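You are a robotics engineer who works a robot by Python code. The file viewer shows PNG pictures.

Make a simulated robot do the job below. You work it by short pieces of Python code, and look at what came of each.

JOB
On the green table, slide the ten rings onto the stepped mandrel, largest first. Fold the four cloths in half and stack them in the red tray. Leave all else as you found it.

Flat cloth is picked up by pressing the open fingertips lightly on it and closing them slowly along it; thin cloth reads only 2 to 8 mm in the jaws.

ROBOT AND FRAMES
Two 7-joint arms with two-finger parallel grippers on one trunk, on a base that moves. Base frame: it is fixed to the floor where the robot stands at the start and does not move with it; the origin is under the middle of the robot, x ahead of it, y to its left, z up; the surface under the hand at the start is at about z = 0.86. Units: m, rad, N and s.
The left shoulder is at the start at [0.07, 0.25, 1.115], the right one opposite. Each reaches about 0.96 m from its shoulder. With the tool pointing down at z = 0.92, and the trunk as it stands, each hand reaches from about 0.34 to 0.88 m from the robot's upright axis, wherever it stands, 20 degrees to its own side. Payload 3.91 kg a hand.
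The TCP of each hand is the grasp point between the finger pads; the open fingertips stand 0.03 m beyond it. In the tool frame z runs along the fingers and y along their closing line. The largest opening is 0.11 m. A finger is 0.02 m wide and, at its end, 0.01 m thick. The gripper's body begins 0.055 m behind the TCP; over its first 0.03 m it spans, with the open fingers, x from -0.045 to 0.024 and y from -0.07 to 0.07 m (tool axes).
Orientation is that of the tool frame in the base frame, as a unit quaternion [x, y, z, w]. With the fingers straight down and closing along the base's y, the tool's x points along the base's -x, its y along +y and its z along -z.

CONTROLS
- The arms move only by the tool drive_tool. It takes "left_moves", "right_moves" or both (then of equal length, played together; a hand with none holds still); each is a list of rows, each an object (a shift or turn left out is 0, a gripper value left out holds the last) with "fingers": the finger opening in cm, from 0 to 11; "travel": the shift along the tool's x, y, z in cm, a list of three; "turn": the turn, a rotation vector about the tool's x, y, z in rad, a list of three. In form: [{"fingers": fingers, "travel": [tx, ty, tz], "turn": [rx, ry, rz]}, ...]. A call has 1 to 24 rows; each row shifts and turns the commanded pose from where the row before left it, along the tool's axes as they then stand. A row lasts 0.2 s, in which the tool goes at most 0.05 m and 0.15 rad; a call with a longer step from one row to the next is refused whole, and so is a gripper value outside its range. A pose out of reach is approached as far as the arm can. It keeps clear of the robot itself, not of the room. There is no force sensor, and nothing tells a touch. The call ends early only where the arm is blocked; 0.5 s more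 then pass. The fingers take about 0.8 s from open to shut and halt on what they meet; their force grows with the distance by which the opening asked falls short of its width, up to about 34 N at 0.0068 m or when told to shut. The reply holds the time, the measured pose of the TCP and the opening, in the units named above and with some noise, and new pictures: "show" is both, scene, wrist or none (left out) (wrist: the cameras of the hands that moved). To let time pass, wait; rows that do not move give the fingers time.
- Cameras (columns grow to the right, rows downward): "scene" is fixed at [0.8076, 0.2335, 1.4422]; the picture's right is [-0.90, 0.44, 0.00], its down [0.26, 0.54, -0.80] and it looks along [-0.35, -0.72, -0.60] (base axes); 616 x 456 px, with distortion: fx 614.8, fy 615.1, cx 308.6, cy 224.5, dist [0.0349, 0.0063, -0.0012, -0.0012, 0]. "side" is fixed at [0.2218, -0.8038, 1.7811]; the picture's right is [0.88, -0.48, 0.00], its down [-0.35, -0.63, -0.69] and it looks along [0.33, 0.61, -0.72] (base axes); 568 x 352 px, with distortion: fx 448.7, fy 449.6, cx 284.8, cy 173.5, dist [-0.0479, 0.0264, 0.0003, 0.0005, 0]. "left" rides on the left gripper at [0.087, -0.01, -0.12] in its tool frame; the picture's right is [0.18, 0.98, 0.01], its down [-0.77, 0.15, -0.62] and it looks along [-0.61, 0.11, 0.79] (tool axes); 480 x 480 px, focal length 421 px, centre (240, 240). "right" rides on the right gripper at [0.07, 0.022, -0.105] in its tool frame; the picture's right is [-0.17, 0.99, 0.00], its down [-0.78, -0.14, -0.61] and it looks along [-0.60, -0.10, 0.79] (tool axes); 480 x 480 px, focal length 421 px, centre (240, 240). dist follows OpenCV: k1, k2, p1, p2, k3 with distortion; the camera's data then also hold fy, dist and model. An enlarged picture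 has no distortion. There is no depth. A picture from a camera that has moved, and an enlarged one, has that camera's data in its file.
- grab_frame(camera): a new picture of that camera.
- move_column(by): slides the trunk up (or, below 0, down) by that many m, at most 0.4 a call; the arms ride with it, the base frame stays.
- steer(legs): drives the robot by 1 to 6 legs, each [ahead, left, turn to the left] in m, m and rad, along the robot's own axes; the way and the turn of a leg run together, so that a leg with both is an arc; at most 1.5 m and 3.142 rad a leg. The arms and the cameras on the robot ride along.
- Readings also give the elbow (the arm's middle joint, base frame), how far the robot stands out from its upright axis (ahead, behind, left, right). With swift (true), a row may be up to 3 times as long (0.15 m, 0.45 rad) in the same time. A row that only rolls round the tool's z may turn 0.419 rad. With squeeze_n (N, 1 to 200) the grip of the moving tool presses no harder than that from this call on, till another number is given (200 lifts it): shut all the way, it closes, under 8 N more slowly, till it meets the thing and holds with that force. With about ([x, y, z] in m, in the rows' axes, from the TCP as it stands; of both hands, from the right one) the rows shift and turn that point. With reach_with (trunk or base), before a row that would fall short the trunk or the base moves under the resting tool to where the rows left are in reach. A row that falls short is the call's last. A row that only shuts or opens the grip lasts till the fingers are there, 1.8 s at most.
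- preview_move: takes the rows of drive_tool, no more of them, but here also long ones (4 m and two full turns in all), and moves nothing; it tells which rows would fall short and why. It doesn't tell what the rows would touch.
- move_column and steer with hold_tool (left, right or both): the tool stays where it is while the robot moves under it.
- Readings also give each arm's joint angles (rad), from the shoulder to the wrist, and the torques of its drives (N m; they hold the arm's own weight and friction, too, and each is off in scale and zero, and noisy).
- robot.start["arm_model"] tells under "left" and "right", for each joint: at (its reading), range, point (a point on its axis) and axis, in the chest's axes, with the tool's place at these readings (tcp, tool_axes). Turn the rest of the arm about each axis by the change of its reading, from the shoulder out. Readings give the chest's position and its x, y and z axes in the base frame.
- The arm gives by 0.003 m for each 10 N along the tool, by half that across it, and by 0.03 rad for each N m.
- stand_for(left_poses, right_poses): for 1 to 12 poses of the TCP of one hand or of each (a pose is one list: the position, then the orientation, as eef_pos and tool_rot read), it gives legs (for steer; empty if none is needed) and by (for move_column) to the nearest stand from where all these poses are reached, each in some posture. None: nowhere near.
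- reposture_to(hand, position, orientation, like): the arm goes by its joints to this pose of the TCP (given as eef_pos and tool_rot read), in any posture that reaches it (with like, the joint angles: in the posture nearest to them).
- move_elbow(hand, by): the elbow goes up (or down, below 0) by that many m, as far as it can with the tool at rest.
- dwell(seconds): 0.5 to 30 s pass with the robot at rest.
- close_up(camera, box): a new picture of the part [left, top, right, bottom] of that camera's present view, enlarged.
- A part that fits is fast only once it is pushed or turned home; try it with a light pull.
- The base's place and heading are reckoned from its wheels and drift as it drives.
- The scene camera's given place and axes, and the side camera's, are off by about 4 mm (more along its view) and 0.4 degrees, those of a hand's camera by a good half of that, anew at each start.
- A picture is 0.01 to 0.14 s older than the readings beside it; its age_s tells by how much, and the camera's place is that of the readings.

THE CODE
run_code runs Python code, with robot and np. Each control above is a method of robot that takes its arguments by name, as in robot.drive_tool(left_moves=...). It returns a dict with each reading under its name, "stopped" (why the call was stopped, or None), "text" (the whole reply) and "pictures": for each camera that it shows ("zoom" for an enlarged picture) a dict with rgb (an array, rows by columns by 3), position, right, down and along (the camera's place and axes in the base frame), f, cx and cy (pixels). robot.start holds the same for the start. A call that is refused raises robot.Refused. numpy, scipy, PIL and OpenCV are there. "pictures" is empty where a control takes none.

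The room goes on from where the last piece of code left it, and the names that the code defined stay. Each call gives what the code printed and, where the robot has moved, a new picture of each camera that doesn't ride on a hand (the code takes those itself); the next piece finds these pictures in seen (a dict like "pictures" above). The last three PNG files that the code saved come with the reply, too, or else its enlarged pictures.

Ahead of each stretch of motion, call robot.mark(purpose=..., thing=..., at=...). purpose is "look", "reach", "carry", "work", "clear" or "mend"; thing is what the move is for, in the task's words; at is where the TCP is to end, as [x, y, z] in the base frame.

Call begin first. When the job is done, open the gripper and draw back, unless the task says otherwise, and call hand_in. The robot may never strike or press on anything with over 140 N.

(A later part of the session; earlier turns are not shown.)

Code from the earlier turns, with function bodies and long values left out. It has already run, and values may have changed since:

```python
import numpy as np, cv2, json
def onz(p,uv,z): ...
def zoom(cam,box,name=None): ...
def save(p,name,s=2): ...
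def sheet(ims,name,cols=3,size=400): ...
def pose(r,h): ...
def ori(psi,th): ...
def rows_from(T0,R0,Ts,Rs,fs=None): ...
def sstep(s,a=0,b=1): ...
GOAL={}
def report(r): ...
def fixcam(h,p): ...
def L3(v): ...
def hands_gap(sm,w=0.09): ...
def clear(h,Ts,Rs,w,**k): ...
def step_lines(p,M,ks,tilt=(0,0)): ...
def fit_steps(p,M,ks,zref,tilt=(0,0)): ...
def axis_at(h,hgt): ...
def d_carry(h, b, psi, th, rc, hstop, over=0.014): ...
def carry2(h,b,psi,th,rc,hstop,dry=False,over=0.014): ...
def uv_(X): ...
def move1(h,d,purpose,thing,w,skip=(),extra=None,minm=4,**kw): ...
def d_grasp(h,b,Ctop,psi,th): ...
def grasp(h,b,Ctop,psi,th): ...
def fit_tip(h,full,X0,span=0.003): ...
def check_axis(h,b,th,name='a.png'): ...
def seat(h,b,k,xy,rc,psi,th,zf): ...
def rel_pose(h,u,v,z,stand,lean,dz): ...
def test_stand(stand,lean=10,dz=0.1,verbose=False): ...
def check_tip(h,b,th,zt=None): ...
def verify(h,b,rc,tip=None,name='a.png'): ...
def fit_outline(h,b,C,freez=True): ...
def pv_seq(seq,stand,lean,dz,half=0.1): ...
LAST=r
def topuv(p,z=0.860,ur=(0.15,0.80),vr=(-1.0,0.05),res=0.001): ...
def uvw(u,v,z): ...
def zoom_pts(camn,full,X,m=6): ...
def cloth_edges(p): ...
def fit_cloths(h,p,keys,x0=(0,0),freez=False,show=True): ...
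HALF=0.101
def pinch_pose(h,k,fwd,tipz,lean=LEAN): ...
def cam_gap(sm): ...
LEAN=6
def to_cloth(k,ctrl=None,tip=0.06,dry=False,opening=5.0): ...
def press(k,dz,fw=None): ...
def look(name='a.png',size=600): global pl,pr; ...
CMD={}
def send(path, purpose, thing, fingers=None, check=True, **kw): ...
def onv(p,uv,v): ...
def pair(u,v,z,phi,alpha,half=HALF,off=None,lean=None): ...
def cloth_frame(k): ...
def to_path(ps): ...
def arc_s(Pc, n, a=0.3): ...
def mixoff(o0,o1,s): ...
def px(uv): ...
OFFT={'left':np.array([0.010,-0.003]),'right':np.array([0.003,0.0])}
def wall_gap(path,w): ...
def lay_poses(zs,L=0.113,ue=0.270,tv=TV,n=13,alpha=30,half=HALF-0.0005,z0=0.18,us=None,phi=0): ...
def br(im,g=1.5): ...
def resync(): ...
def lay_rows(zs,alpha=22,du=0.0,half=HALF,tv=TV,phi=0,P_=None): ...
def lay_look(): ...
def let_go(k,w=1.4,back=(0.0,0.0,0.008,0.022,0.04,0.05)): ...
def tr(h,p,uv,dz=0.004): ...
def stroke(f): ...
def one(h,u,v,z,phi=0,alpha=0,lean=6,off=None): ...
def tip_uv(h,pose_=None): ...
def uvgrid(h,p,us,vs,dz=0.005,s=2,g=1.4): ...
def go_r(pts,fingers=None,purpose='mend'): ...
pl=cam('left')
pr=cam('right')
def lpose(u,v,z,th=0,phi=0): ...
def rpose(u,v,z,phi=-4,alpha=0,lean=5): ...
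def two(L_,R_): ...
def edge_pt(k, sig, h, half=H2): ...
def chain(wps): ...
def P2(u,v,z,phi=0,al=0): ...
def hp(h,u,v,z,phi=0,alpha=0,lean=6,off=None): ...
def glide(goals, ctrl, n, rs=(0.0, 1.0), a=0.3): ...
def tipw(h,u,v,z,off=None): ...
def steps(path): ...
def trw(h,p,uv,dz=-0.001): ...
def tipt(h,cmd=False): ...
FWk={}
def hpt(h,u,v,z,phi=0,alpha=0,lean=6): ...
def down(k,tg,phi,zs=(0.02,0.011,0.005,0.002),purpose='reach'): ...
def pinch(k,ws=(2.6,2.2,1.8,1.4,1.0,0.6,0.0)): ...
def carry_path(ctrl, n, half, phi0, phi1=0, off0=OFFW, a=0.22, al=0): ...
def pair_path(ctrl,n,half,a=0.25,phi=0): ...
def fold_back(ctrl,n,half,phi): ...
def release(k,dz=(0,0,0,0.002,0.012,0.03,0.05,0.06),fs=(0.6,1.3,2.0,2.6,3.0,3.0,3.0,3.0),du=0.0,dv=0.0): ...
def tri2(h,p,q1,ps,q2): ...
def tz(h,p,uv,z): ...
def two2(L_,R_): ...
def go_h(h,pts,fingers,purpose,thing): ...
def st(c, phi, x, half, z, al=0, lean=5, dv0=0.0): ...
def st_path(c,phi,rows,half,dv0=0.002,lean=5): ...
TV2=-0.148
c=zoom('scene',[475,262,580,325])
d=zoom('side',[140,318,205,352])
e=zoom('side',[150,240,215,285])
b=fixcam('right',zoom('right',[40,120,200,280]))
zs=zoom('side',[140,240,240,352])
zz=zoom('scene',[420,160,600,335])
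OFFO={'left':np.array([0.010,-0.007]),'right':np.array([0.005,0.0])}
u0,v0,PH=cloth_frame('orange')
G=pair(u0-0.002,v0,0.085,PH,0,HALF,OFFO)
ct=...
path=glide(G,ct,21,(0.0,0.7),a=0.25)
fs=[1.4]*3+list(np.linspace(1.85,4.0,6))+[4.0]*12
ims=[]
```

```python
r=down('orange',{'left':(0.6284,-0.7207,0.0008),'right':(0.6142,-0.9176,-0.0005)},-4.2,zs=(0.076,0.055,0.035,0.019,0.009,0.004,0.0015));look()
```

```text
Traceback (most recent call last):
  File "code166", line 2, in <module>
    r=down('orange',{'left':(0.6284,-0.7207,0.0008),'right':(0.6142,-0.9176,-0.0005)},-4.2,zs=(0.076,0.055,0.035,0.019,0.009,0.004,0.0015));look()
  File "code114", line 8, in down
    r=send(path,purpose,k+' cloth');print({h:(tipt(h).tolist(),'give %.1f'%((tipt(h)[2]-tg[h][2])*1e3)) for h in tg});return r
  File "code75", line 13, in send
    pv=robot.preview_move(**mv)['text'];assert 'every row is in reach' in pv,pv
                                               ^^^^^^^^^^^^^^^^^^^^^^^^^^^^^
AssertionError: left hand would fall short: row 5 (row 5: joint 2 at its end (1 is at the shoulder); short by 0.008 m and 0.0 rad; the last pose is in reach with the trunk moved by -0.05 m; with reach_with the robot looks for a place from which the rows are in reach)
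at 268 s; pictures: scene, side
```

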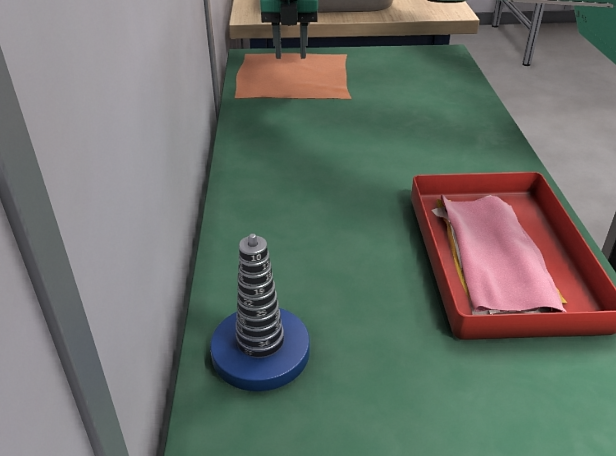

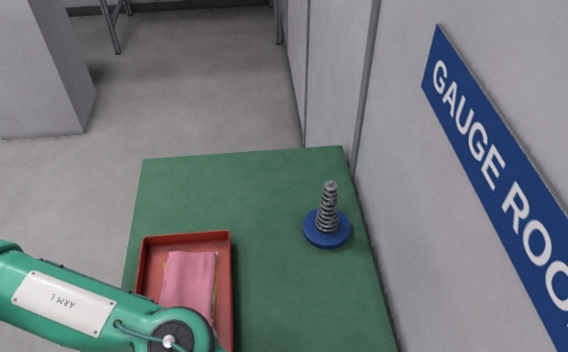

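```python
before={h:pose(LAST,h)[0].copy() for h in CMD};c0=np.array(LAST['chest position'])
robot.mark(purpose='reach',thing='orange cloth',at=L3(CMD['left'][0]-[0,0,0.06]))
r=robot.move_column(by=-0.06);LAST=r;GOAL.clear();report(r)
for h in CMD:
    dlt=pose(LAST,h)[0]-before[h];print(h,(dlt*1e3).round(1));CMD[h]=(CMD[h][0]+[0,0,-0.06],CMD[h][1]);print(tipt(h),tipt(h,1))
look()
```

```text
left [ 0.3047 -0.9066  0.9173] [-116.4    5.7] w 0.0405  q [ 1.56 -0.38 -1.74  0.59 -1.38  1.38 -0.69] tq [27.6  0.1  6.9 -1.  -0.3 -0.2  0. ]
right [ 0.2061 -1.0834  0.9103] [63.3  6.4] w 0.0398  q [ 1.58  1.02 -1.71  1.45 -1.45  1.39 -1.09] tq [22.4 -2.2  8.8  0.1 -0.  -0.1 -0. ]
t 269.7 stopped None chest [-0.2186, -0.445, 1.1536]
left [ -0.4   0.2 -59.1]
[ 0.6333 -0.7195  0.0236] [ 0.6297 -0.7203  0.025 ]
right [ -1.4  -0.3 -58.9]
[ 0.6115 -0.9145  0.0219] [ 0.6118 -0.9148  0.025 ]
at 270 s; pictures: scene, side, a.png
```

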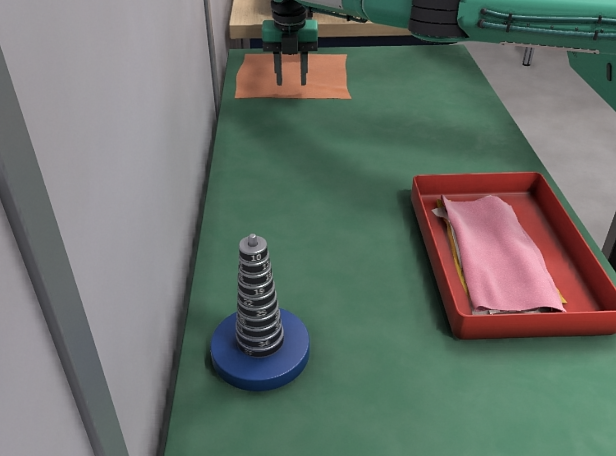

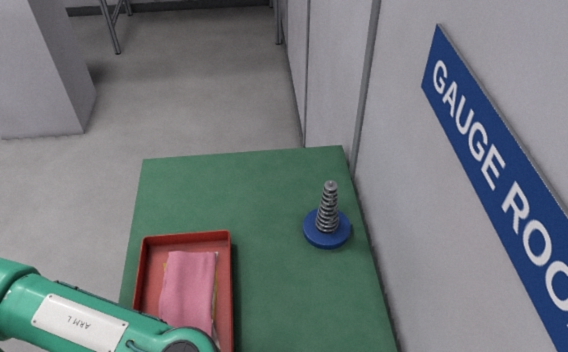

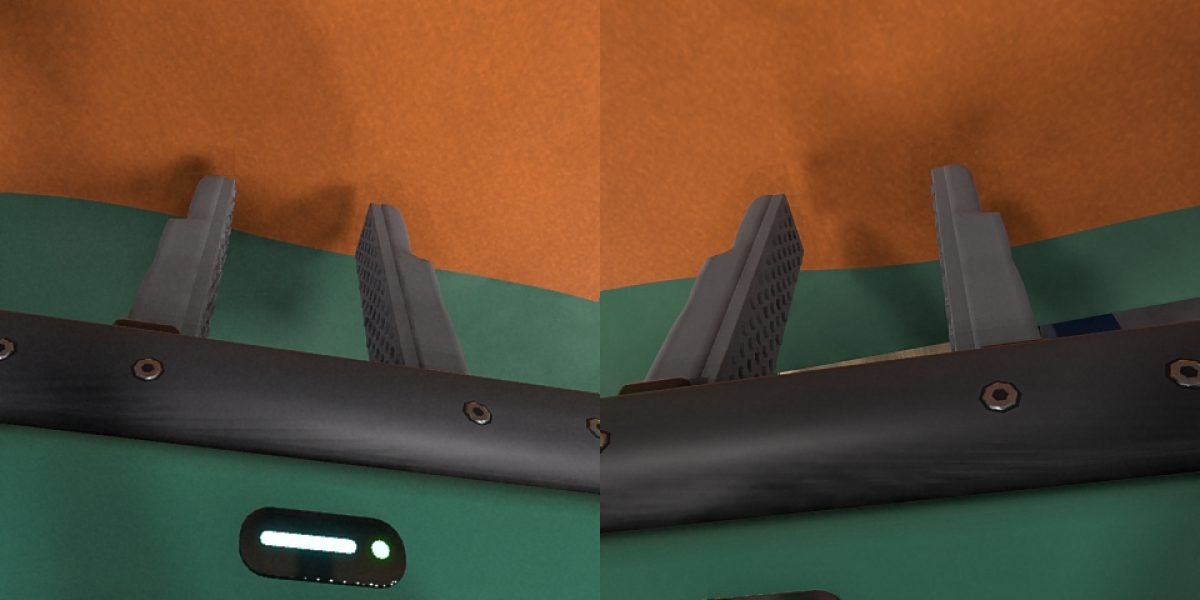

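```python
TG={'left':(0.6284,-0.7207),'right':(0.6146,-0.9172)}
r=down('orange',{h:(*TG[h],0.007) for h in TG},-4.2,zs=(0.012,0.005))
e={h:tipt(h)-tipt(h,1) for h in TG};print(e)
want={'left':(0.6319,-0.7202,0.0016-0.0030),'right':(0.6147,-0.9165,-0.0017-0.0027)}
r=down('orange',{h:tuple(np.array(want[h])-e[h]) for h in TG},-4.2,zs=(0.003,0.001))
print({h:round((tipt(h)[2]-want[h][2])*1e3,1) for h in TG})
```

```text
left [ 0.3035 -0.9066  0.8986] [-117.     5.6] w 0.0405 err mm [ 3.6 -1.  -2. ] rot [ 0.39 -0.12  0.09] q [ 1.53 -0.38 -1.76  0.58 -1.39  1.37 -0.7 ] tq [28.6  0.4  6.1 -0.5 -0.4 -0.2  0. ]
right [ 0.2085 -1.0868  0.8908] [62.8  6.4] w 0.0398 err mm [ 0.7  0.1 -4.6] rot [ 0.54  0.15 -0.09] q [ 1.54  1.01 -1.72  1.43 -1.46  1.35 -1.09] tq [24.4 -1.   9.4  0.2  0.   0.1  0.1]
t 270.7 stopped None chest [-0.2184, -0.4453, 1.1536]
{'left': ([0.6321, -0.72, 0.0049], 'give -2.1'), 'right': ([0.615, -0.9167, 0.0024], 'give -4.6')}
{'left': array([ 0.0037,  0.0007, -0.0021]), 'right': array([ 0.0004,  0.0005, -0.0046])}
left [ 0.3031 -0.9069  0.8941] [-117.     5.6] w 0.0396 err mm [ 3.5 -1.2 -0.2] rot [ 0.25 -0.34  0.1 ] q [ 1.52 -0.39 -1.76  0.57 -1.39  1.36 -0.7 ] tq [25.  -1.1  5.5 -0.3 -0.3 -0.3  0. ]
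right [ 0.2082 -1.0861  0.886 ] [62.8  6.4] w 0.0396 err mm [ 0.6  0.5 -2.6] rot [ 0.45  0.09 -0.09] q [ 1.54  1.01 -1.72  1.42 -1.46  1.34 -1.1 ] tq [20.7 -1.1  7.6  0.2  0.1  0.2 -0. ]
t 271.9 stopped None chest [-0.2189, -0.4446, 1.1537]
{'left': ([0.632, -0.7204, 0.0004], 'give -0.3'), 'right': ([0.6145, -0.9162, -0.0024], 'give -2.6')}
{'left': np.float64(1.8), 'right': np.float64(2.0)}
at 272 s; pictures: scene, side
```

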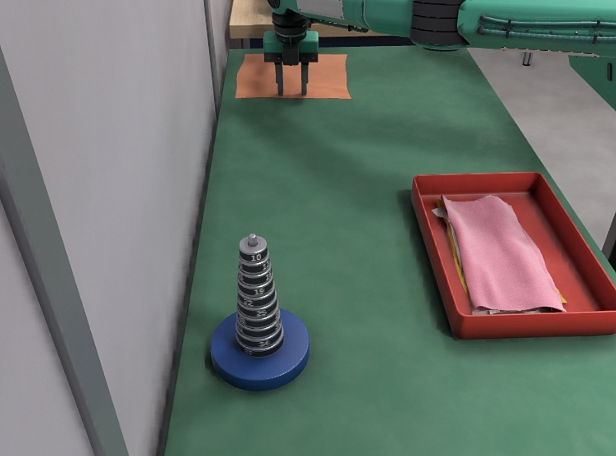

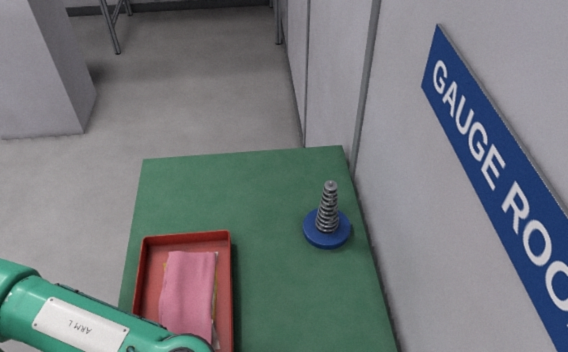

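```python
path={h:([CMD[h][0]-[0,0,d]],[CMD[h][1]]) for h,d in(('left',0.0013),('right',0.0007))};r=send(path,'reach','orange cloth')
r=pinch('orange',(3.6,3.2,2.8,2.4,2.0,1.6,1.2,0.7,0.0))
look();zz=zoom('scene',[222,42,362,112]);save(zz['rgb'],'c.png',1.8)
```

```text
left [ 0.303  -0.9069  0.8941] [-117.     5.4] w 0.0396 err mm [ 3.4 -1.2  1.1] rot [ 0.37 -0.53  0.11] q [ 1.52 -0.39 -1.76  0.57 -1.39  1.36 -0.7 ] tq [22.9 -1.2  4.8  0.1 -0.2 -0.1 -0. ]
right [ 0.2082 -1.0861  0.8859] [62.8  6.4] w 0.0396 err mm [ 0.6  0.5 -2. ] rot [ 0.45  0.09 -0.09] q [ 1.53  1.01 -1.72  1.42 -1.46  1.35 -1.1 ] tq [20.3 -1.4  7.   0.6  0.   0.1 -0. ]
t 272.4 stopped None chest [-0.219, -0.4442, 1.1538]
left [ 0.303  -0.9068  0.8941] [-117.1    5.9] w 0.002  q [ 1.52 -0.39 -1.76  0.57 -1.39  1.36 -0.71] tq [23.8  1.   4.8 -0.7 -0.6  0.1  0.1]
right [ 0.208  -1.0857  0.8859] [62.8  6.2] w 0.0018  q [ 1.53  1.01 -1.72  1.43 -1.47  1.34 -1.09] tq [20.4  0.5  6.9 -0.5 -0.3 -0.   0.1]
t 276.2 stopped None chest [-0.2194, -0.444, 1.1538]
at 276 s; pictures: scene, side, a.png, c.png
```

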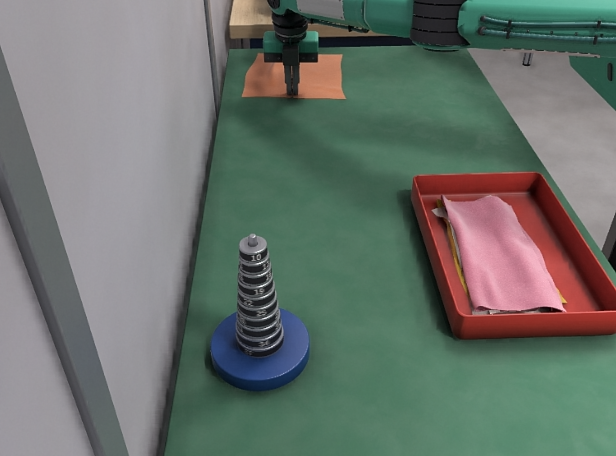

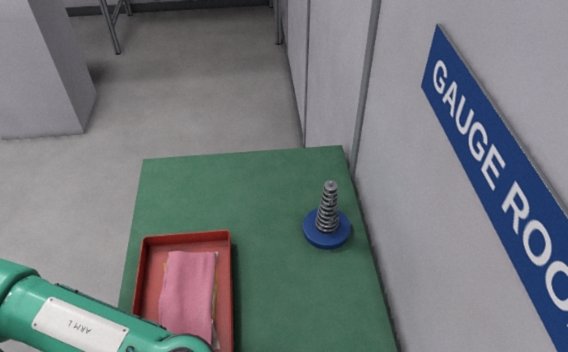

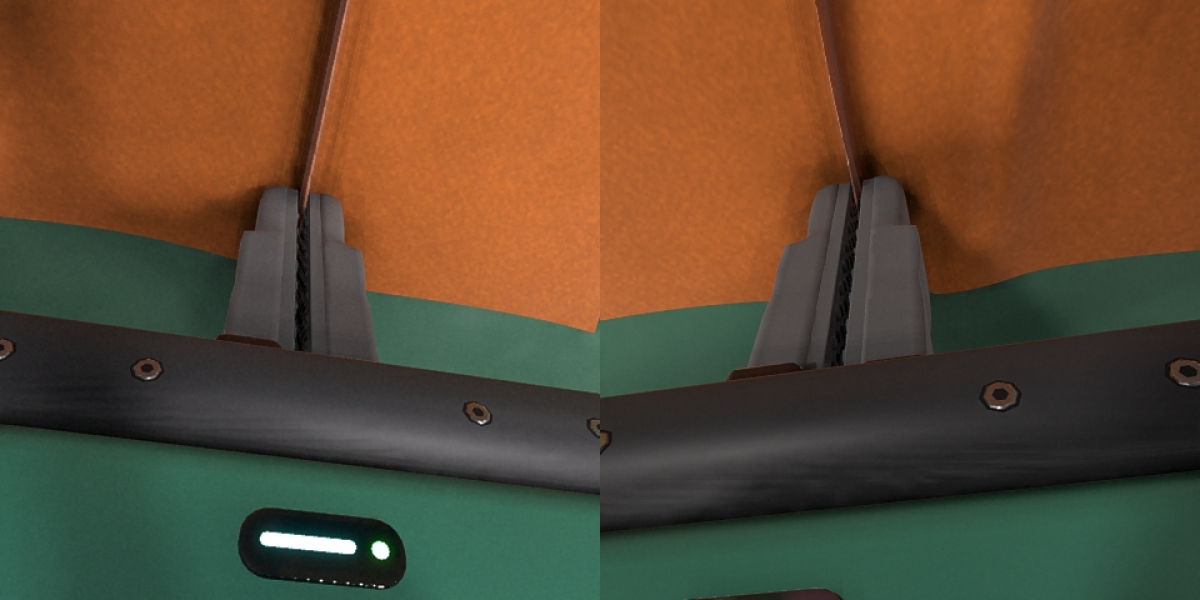

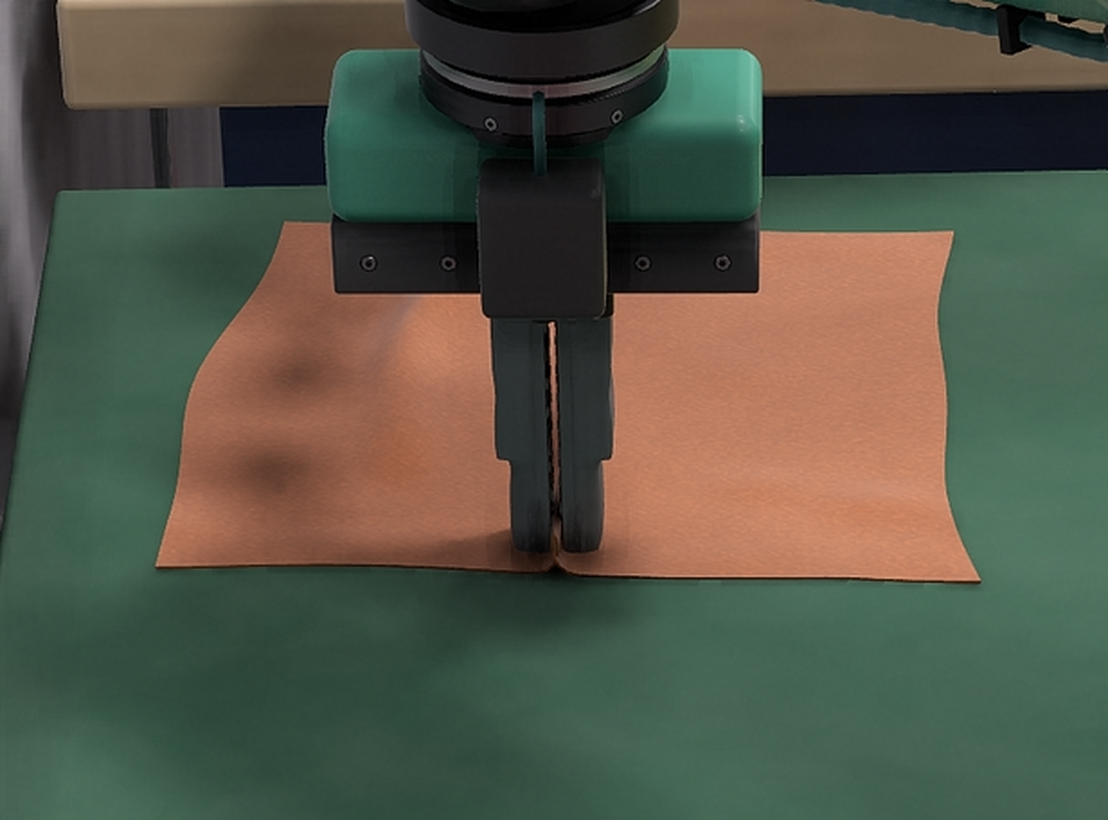

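```python
q=uv_(onz(zz,np.array([(156,568),(285,222),(954,232),(981,581),(557,573)])/1.8,0.860));print(q.round(4).tolist())
print('left far %.4f near %.4f'%(q[0,0]-q[4,0],q[4,0]-q[3,0]),'right far %.4f near %.4f'%(q[1,0]-0.6065,0.6065-q[2,0]))
OFFO={'left':np.array([0.0088,-0.0063]),'right':np.array([0.0065,-0.0023])}
a_=tipt('left')[:2]-OFFO['left'];b_=tipt('right')[:2]-OFFO['right'];print(a_,b_,np.linalg.norm(a_-b_))
HO=0.0992;c_=(a_+b_)/2
ctrl=[[c_[0],c_[1],0],[c_[0],c_[1],0.16],[c_[0]-0.01,c_[1]+0.01,0.22],[0.52,-0.50,0.18],[0.42,-0.27,0.19],[0.275,TV2-0.005,0.20],[0.268,TV2,0.19],[0.267,TV2,0.162]]
path,Q=carry_path(ctrl,28,HO,-4.2,off0=OFFO);print(Q.round(3)[3:].tolist(),steps(path),cam_gap(path).min(),wall_gap(path,0.002))
sub={h:(path[h][0][1::2],path[h][1][1::2]) for h in path}
LP=[(0.269,0.153),(0.274,0.140),(0.282,0.128),(0.296,0.117),(0.315,0.106),(0.338,0.091),(0.359,0.076),(0.375,0.061),(0.385,0.049),(0.390,0.041),(0.391,0.038)]
ps=[pair(u,TV2,z,0,34*float(sstep((u-0.268)/0.123))*(0.85+0.15*(i>=9)+0.08*(i==8)),HO,OFFT) for i,(u,z) in enumerate(LP)];lay=to_path(ps)
sub={h:(sub[h][0]+lay[h][0][::2],sub[h][1]+lay[h][1][::2]) for h in sub}
print(robot.preview_move(**{h+'_moves':rows_from(*CMD[h],*sub[h]) for h in sub})['text'])
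```

```text
[[0.7322, -0.7023], [0.7002, -0.948], [0.492, -0.9288], [0.5086, -0.6825], [0.6232, -0.6935]]
left far 0.1090 near 0.1146 right far 0.0937 near 0.1145
[ 0.623  -0.7142] [ 0.6078 -0.9136] 0.19997849884425078
[[0.614, -0.811, 0.063], [0.611, -0.803, 0.093], [0.604, -0.784, 0.124], [0.594, -0.755, 0.147], [0.582, -0.721, 0.162], [0.569, -0.686, 0.171], [0.555, -0.65, 0.177], [0.541, -0.615, 0.182], [0.526, -0.579, 0.185], [0.511, -0.543, 0.187], [0.495, -0.508, 0.188], [0.479, -0.473, 0.19], [0.462, -0.438, 0.19], [0.444, -0.404, 0.191], [0.426, -0.37, 0.191], [0.407, -0.336, 0.191], [0.387, -0.303, 0.191], [0.366, -0.27, 0.191], [0.344, -0.238, 0.191], [0.322, -0.208, 0.19], [0.302, -0.184, 0.188], [0.286, -0.165, 0.184], [0.273, -0.153, 0.178], [0.268, -0.148, 0.168], [0.267, -0.148, 0.162]] {'left': (np.float64(0.039), 0.008), 'right': (np.float64(0.039), 0.008)} 0.065 {'left': 'wall 119 low 7 mandrel 271', 'right': 'wall 119 low 7 mandrel 400'}
every row is in reach
at 276 s; pictures: scene, side
```

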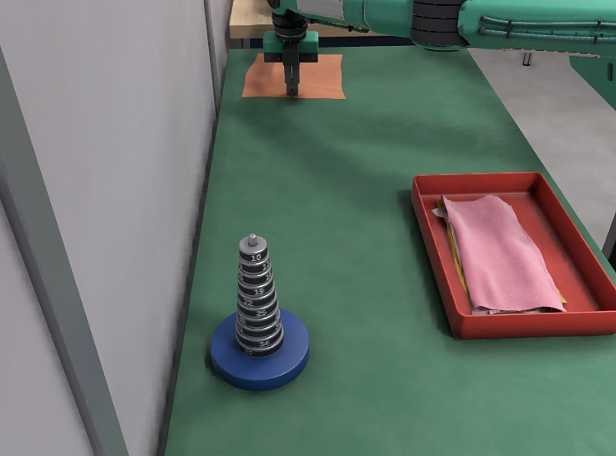

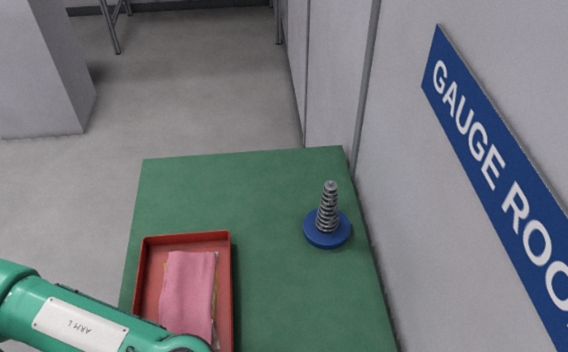

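```python
def lay_m(al,du=0.0):
    LP=[(0.417,0.162),(0.412,0.149),(0.404,0.137),(0.390,0.125),(0.372,0.112),(0.350,0.096),(0.330,0.079),(0.314,0.062),(0.304,0.048),(0.299,0.039),(0.298,0.036)]
    return to_path([pair(u+du,TV2,z,0,al*float(sstep((0.419-u)/0.121))*(0.85+0.15*(i>=9)+0.08*(i==8)),HO,OFFT) for i,(u,z) in enumerate(LP)])
for up in(0.10,0.13):
  for al in(-32,-24):
    ctrl=[[c_[0],c_[1],up],[c_[0]-0.02,c_[1]+0.04,0.185],[0.50,-0.52,0.195],[0.43,-0.25,0.20],[0.419,TV2,0.20],[0.419,TV2,0.172]]
    Q,s=arc_s(np.array(ctrl),12);ps=[pair(*q,-4.2*(1-t),0,HO,OFFT) for q,t in zip(Q,s)];pa=to_path(ps);lay=lay_m(al)
    sub={h:([t-[0,0,up] for t in pa[h][0]+lay[h][0]],pa[h][1]+lay[h][1]) for h in pa}
    sub={h:(sub[h][0]+[sub[h][0][-1]-0.05*sub[h][1][-1][:,2]],sub[h][1]+[sub[h][1][-1]]) for h in sub}
    print(up,al,robot.preview_move(**{h+'_moves':rows_from(*CMD[h],*sub[h]) for h in sub})['text'],wall_gap(lay,0.014))
```

```text
0.1 -32 every row is in reach {'left': 'wall 25 low 28 mandrel 172', 'right': 'wall 25 low 28 mandrel 289'}
0.1 -24 every row is in reach {'left': 'wall 30 low 30 mandrel 172', 'right': 'wall 30 low 30 mandrel 288'}
0.13 -32 every row is in reach {'left': 'wall 25 low 28 mandrel 172', 'right': 'wall 25 low 28 mandrel 289'}
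0.13 -24 every row is in reach {'left': 'wall 30 low 30 mandrel 172', 'right': 'wall 30 low 30 mandrel 288'}
at 276 s; pictures: scene, side
```

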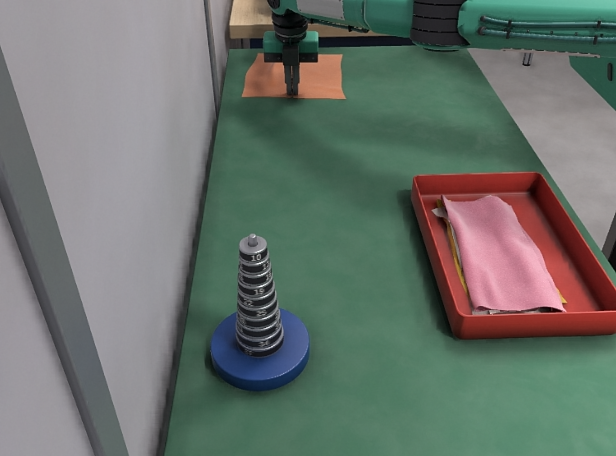

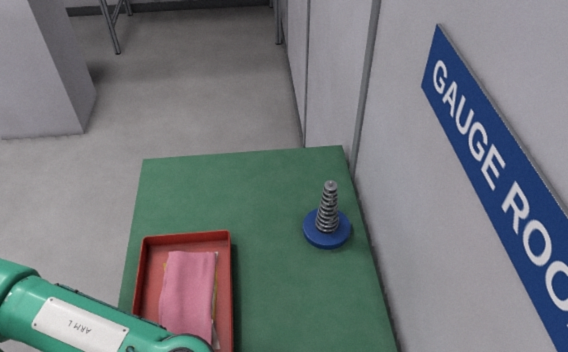

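```python
robot.mark(purpose='carry',thing='orange cloth',at=L3(CMD['left'][0]+[0,0,0.12]))
r=robot.move_column(by=0.12);LAST=r;GOAL.clear();report(r)
for h in CMD:
    CMD[h]=(CMD[h][0]+[0,0,0.12],CMD[h][1]);print(tipt(h),tipt(h,1),r[h+'_grip_width'])
assert min(r['left_grip_width'],r['right_grip_width'])>0.001
ctrl=[[c_[0],c_[1],0.12],[c_[0]-0.02,c_[1]+0.04,0.195],[0.50,-0.52,0.195],[0.43,-0.25,0.205],[0.417,TV2,0.205],[0.417,TV2,0.175]]
path,Q=carry_path(ctrl,22,HO,-4.2,off0=OFFO);print(steps(path),cam_gap(path).min(),wall_gap(path,0.002))
r=send(path,'carry','orange cloth');look();zs=zoom('side',[130,200,270,352]);zz=zoom('scene',[380,80,600,335]);sheet([zs['rgb'],zz['rgb']],'c.png',cols=2,size=750)
```

```text
left [ 0.3043 -0.9079  1.0099] [-117.1    5.9] w 0.002  q [ 1.51 -0.38 -1.75  0.57 -1.4   1.35 -0.71] tq [28.3  1.   6.5 -0.3 -0.4  0.2  0.1]
right [ 0.2088 -1.0864  1.0027] [62.7  6.3] w 0.0018  q [ 1.53  1.01 -1.72  1.43 -1.47  1.34 -1.09] tq [23.6  1.5  9.   0.3 -0.1  0.2  0.1]
t 278.2 stopped None chest [-0.2175, -0.4459, 1.276]
[ 0.6333 -0.721   0.1163] [ 0.6282 -0.7209  0.1194] 0.002
[ 0.6152 -0.9162  0.1143] [ 0.6143 -0.917   0.1195] 0.0018
{'left': (np.float64(0.041), 0.01), 'right': (np.float64(0.04), 0.01)} 0.065 {'left': 'wall 131 low 126 mandrel 177', 'right': 'wall 131 low 126 mandrel 295'}
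left [ 0.3753 -0.2121  1.0681] [-112.9    5.8] w 0.002 err mm [ 0.9 -1.1 -0.5] rot [0.32 0.13 0.01] q [ 1.73  1.44 -1.79  2.03 -1.5   1.45 -1.  ] tq [12.  -1.7 10.8  0.7 -0.4 -0.1  0.1]
right [ 0.2905 -0.3942  1.0622] [66.8  6. ] w 0.0018 err mm [ 1.  -0.2 -1.2] rot [ 0.19  0.36 -0.27] q [ 1.6  -0.2  -1.66  1.45 -1.54  1.37  0.08] tq [24.6 -1.   9.2 -0.3 -0.   0.   0. ]
t 284.4 stopped None chest [-0.2165, -0.4395, 1.2775]
at 285 s; pictures: scene, side, a.png, c.png
```

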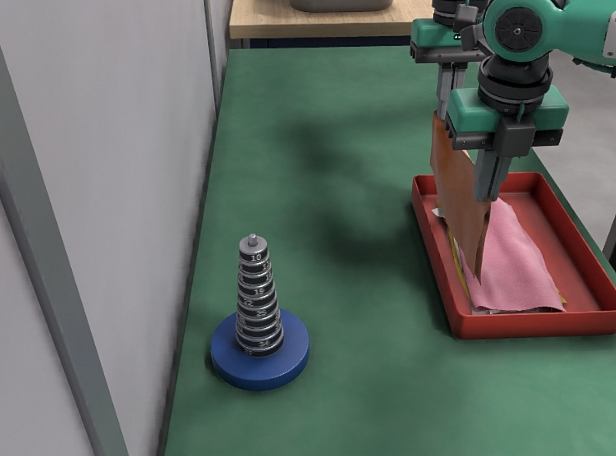

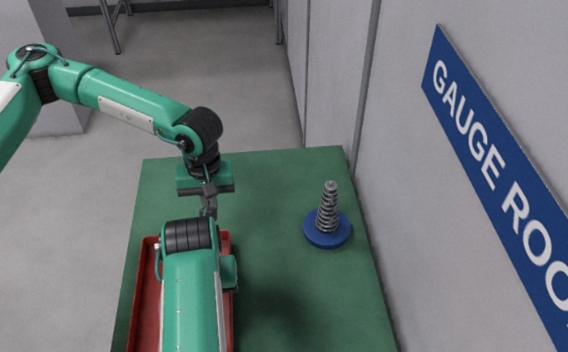

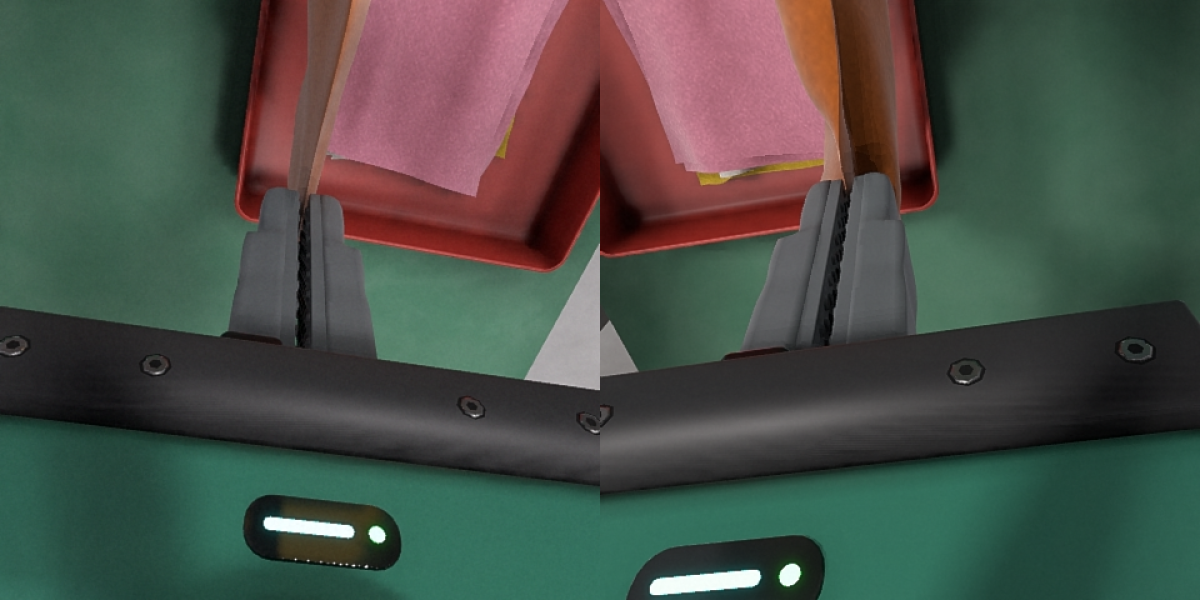

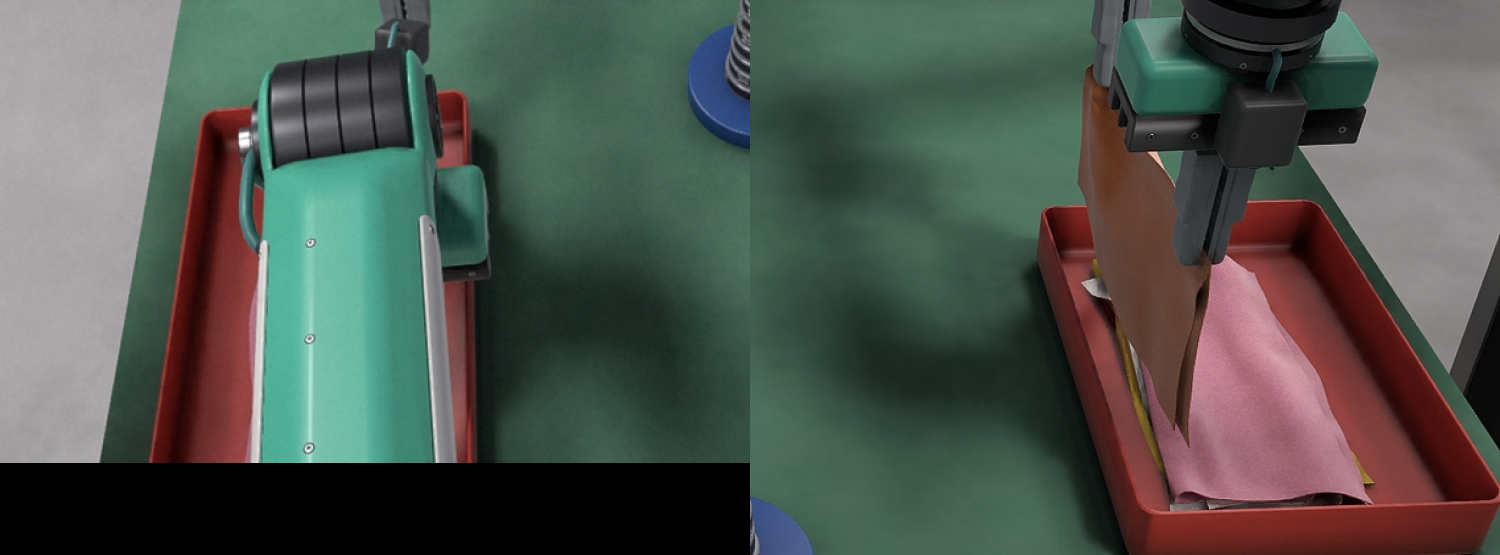

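```python
c=zoom('scene',[455,255,575,325]);save(br(c['rgb'],1.2),'a.png',1.8)
k=616/750
print('orange corners',onv(zz,np.array([(1175-750,432),(1189-750,448)])*k,-0.026)-[0,0.86])
print('pink side',onv(zz,np.array([(1172-750,500),(1186-750,492),(1240-750,501),(1290-750,499),(1320-750,492),(1368-750,502)])*k,-0.024)-[0,0.86])
print('pink corners L',tr('left',pl,[(476,195),(332,157)],0.015),'R',tr('right',pr,[(76,163),(85,170),(220,160)],0.015))
```

```text
orange corners [[0.4182 0.0697]
 [0.408  0.0569]]
pink side [[0.4119 0.0173]
 [0.4046 0.0235]
 [0.3706 0.0143]
 [0.3405 0.0144]
 [0.3235 0.0193]
 [0.2919 0.0093]]
pink corners L [[0.2957, -0.0176], [0.3911, -0.0253]] R [[0.2883, -0.2611], [0.2919, -0.266], [0.3735, -0.2741]]
at 285 s; pictures: a.png
```

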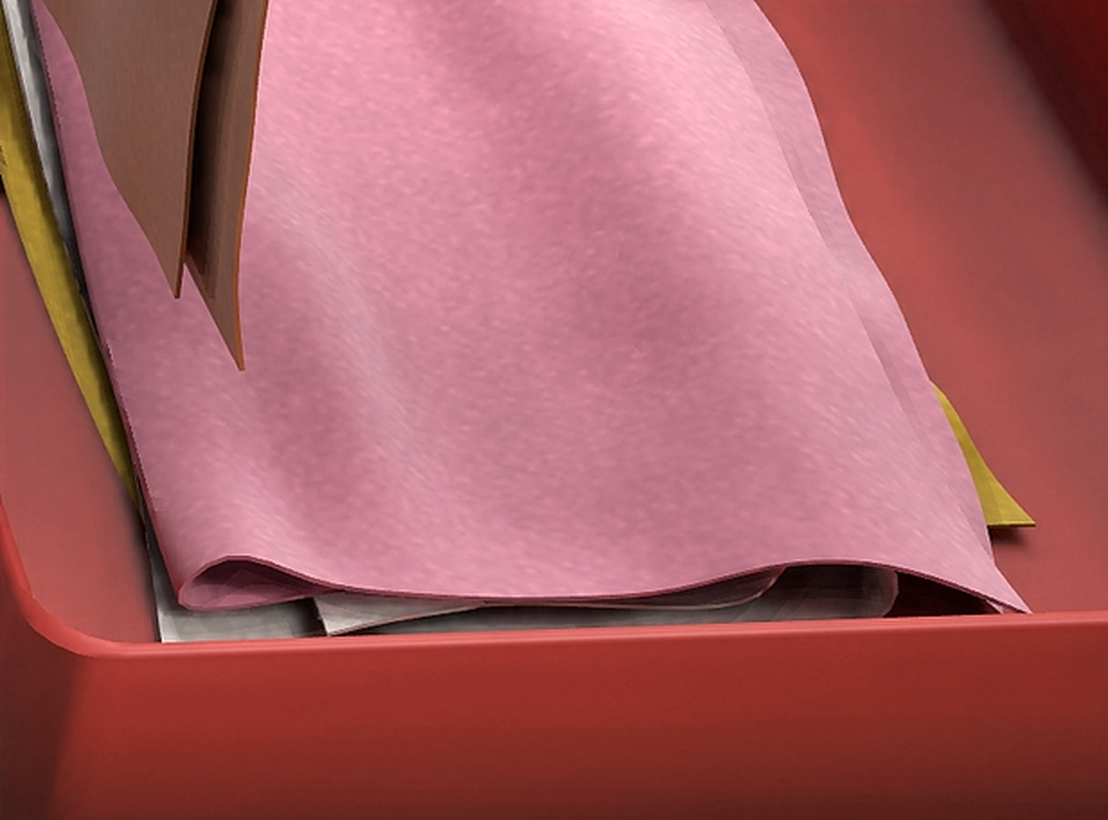

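```python
LP=[(0.416,0.165),(0.412,0.151),(0.404,0.137),(0.390,0.123),(0.372,0.109),(0.350,0.092),(0.330,0.074),(0.314,0.056),(0.304,0.042),(0.299,0.033),(0.298,0.030)]
lay=to_path([pair(u,TV2+0.002*min(1,i/2),z,0,-32*float(sstep((0.419-u)/0.121))*(0.85+0.15*(i>=9)+0.08*(i==8)),HO,OFFT) for i,(u,z) in enumerate(LP)])
print(steps(lay),wall_gap(lay,0.014),cam_gap(lay).min())
r=send(lay,'carry','orange cloth');look();zs=zoom('side',[140,240,240,352]);zz=zoom('scene',[420,160,600,335]);sheet([zs['rgb'],zz['rgb']],'c.png',cols=2,size=750)
```

```text
{'left': (np.float64(0.031), 0.128), 'right': (np.float64(0.031), 0.128)} {'left': 'wall 22 low 22 mandrel 174', 'right': 'wall 22 low 22 mandrel 289'} 0.063
left [ 0.2521 -0.1577  0.9185] [-112.6    7. ] w 0.002 err mm [ 1.1 -1.  -0.6] rot [0.13 0.21 0.31] q [ 1.62  1.92 -2.34  2.37 -2.53  0.61 -0.74] tq [-0.2  1.1  7.3  5.3 -0.6 -0.3  0. ]
right [ 0.1665 -0.3398  0.913 ] [67.3  6.9] w 0.0018 err mm [ 0.4 -0.1 -0.9] rot [0.07 0.38 0.15] q [ 1.29 -0.4  -1.98  1.72 -2.38  1.59  0.67] tq [18.4 -6.   8.2  2.3 -0.5  0.5  0. ]
t 287.2 stopped None chest [-0.218, -0.4386, 1.2768]
at 287 s; pictures: scene, side, a.png, c.png
```

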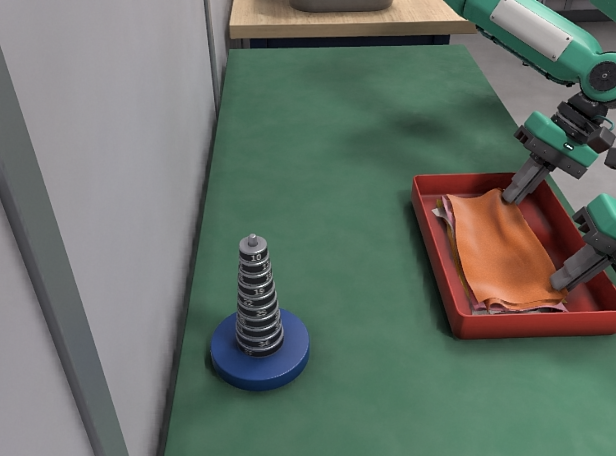

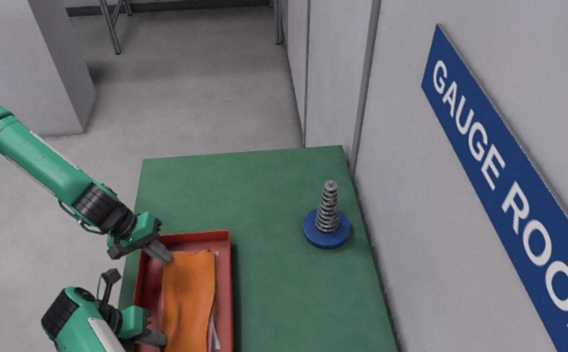

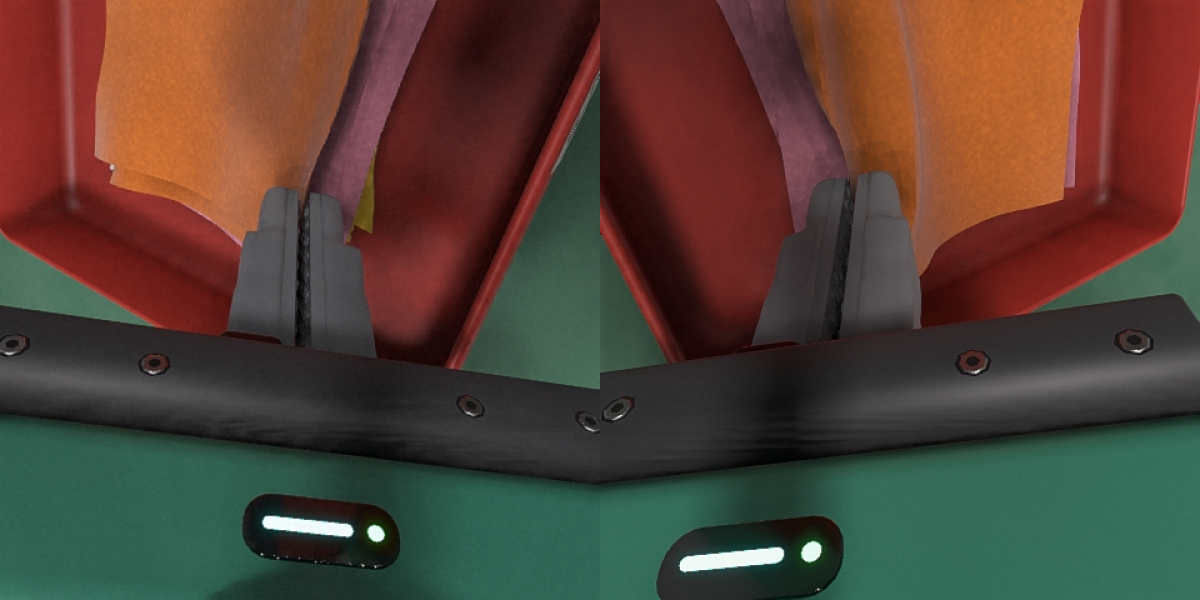

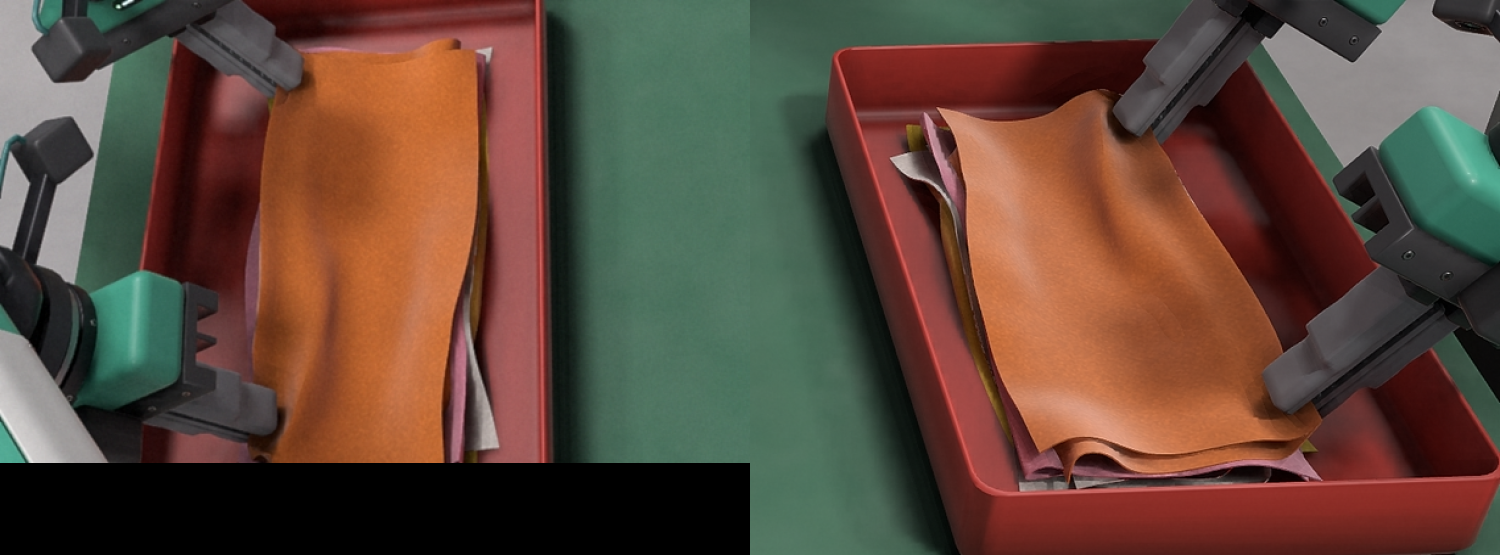

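```python
c=zoom('scene',[460,268,540,324]);d=zoom('scene',[428,180,518,245]);e=zoom('side',[190,240,232,275]);f=zoom('side',[175,310,232,352])
sheet([br(c['rgb'],1.3),br(d['rgb'],1.3),e['rgb'],f['rgb']],'a.png',cols=2,size=750)
```

```text
at 287 s; pictures: a.png
```

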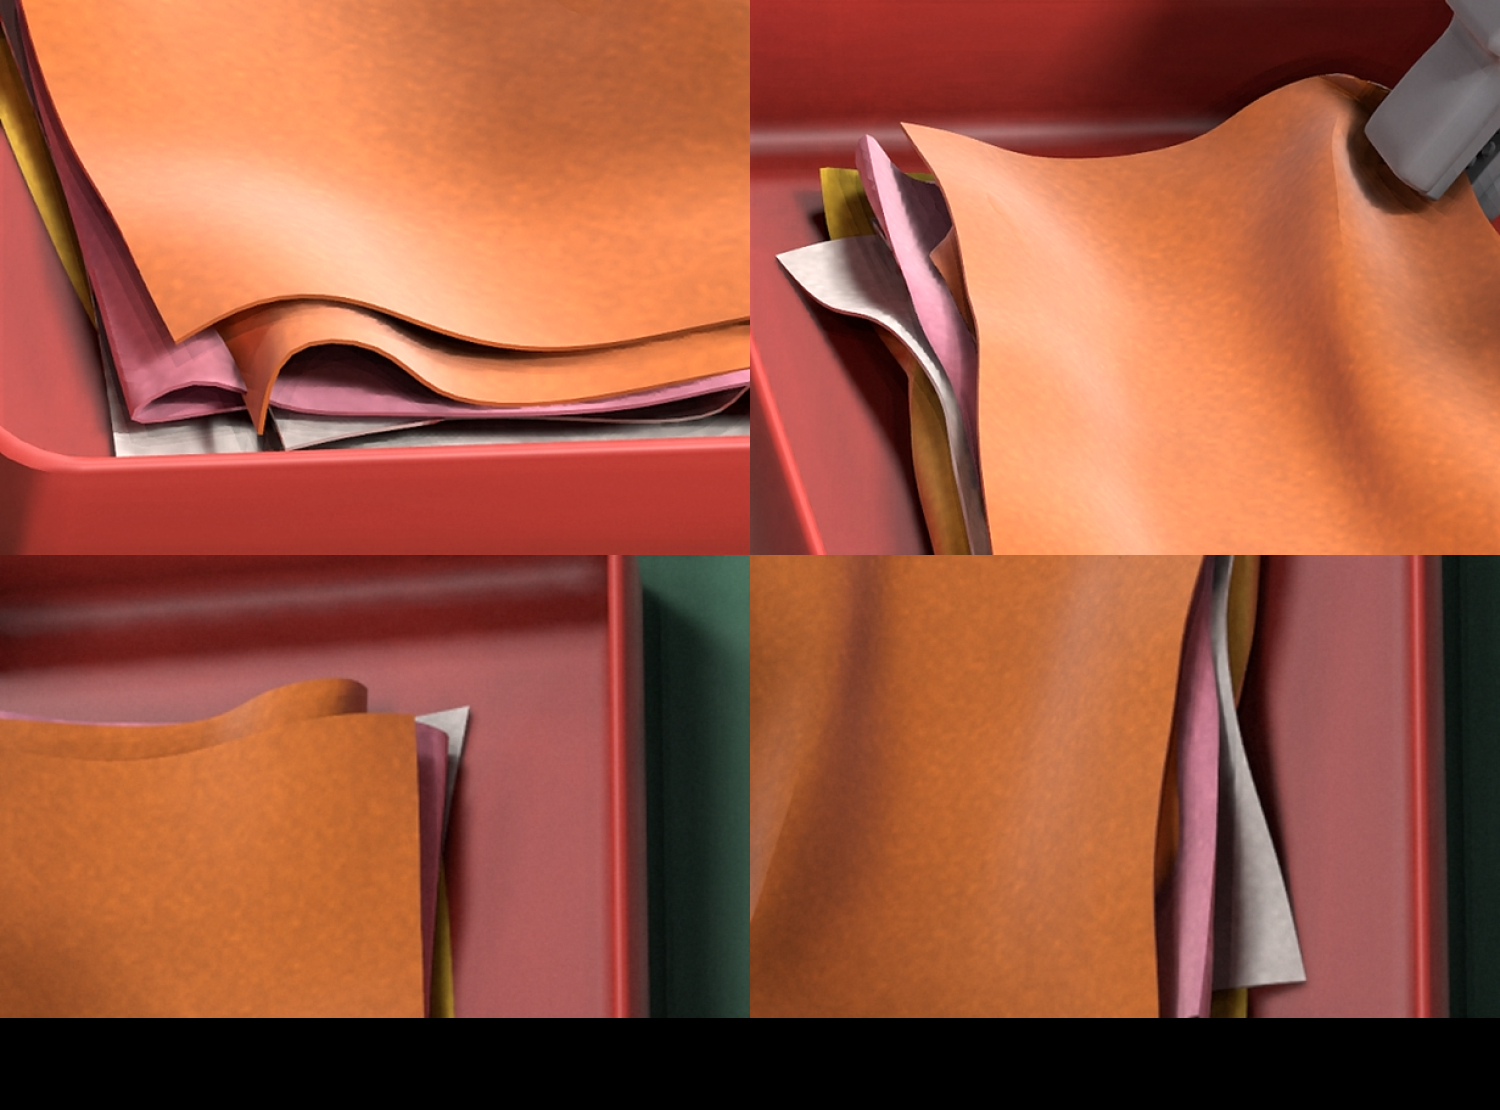

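```python
rows=[(0.296,0.031,-31),(0.291,0.032,-29.5),(0.285,0.031,-28),(0.2815,0.028,-27),(0.2805,0.026,-27)]
path=to_path([pair(u,TV2+0.002,z,0,al,HO,OFFT) for u,z,al in rows]);print(wall_gap(path,0.014))
ex={h:(path[h][0]+[path[h][0][-1]-0.03*path[h][1][-1][:,2]],path[h][1]+[path[h][1][-1]]) for h in path}
print(robot.preview_move(**{h+'_moves':rows_from(*CMD[h],*ex[h]) for h in ex})['text'])
r=send(path,'work','orange cloth')
c=zoom('scene',[460,262,580,324]);d=zoom('scene',[428,180,518,245]);e=zoom('side',[140,240,240,352])
sheet([br(c['rgb'],1.2),br(d['rgb'],1.2),e['rgb']],'a.png',cols=2,size=750)
```

```text
{'left': 'wall 9 low 19 mandrel 333', 'right': 'wall 9 low 19 mandrel 415'}
every row is in reach
left [ 0.2375 -0.1522  0.9159] [-112.8    6.8] w 0.002 err mm [ 0.5 -1.4 -0.5] rot [-0.15 -0.15  0.11] q [ 1.55  1.91 -2.28  2.38 -2.43  0.66 -0.79] tq [ 0.4  0.6  7.1  5.  -0.6 -0.4  0.1]
right [ 0.1521 -0.3328  0.9108] [67.1  6.9] w 0.0018 err mm [ 0.1  1.  -0.4] rot [ 0.14 -0.    0.08] q [ 1.27 -0.39 -1.95  1.73 -2.34  1.57  0.66] tq [17.6 -6.6  7.8  2.4 -0.5  0.4  0.1]
t 288.5 stopped None chest [-0.2183, -0.4381, 1.2768]
at 289 s; pictures: scene, side, a.png
```

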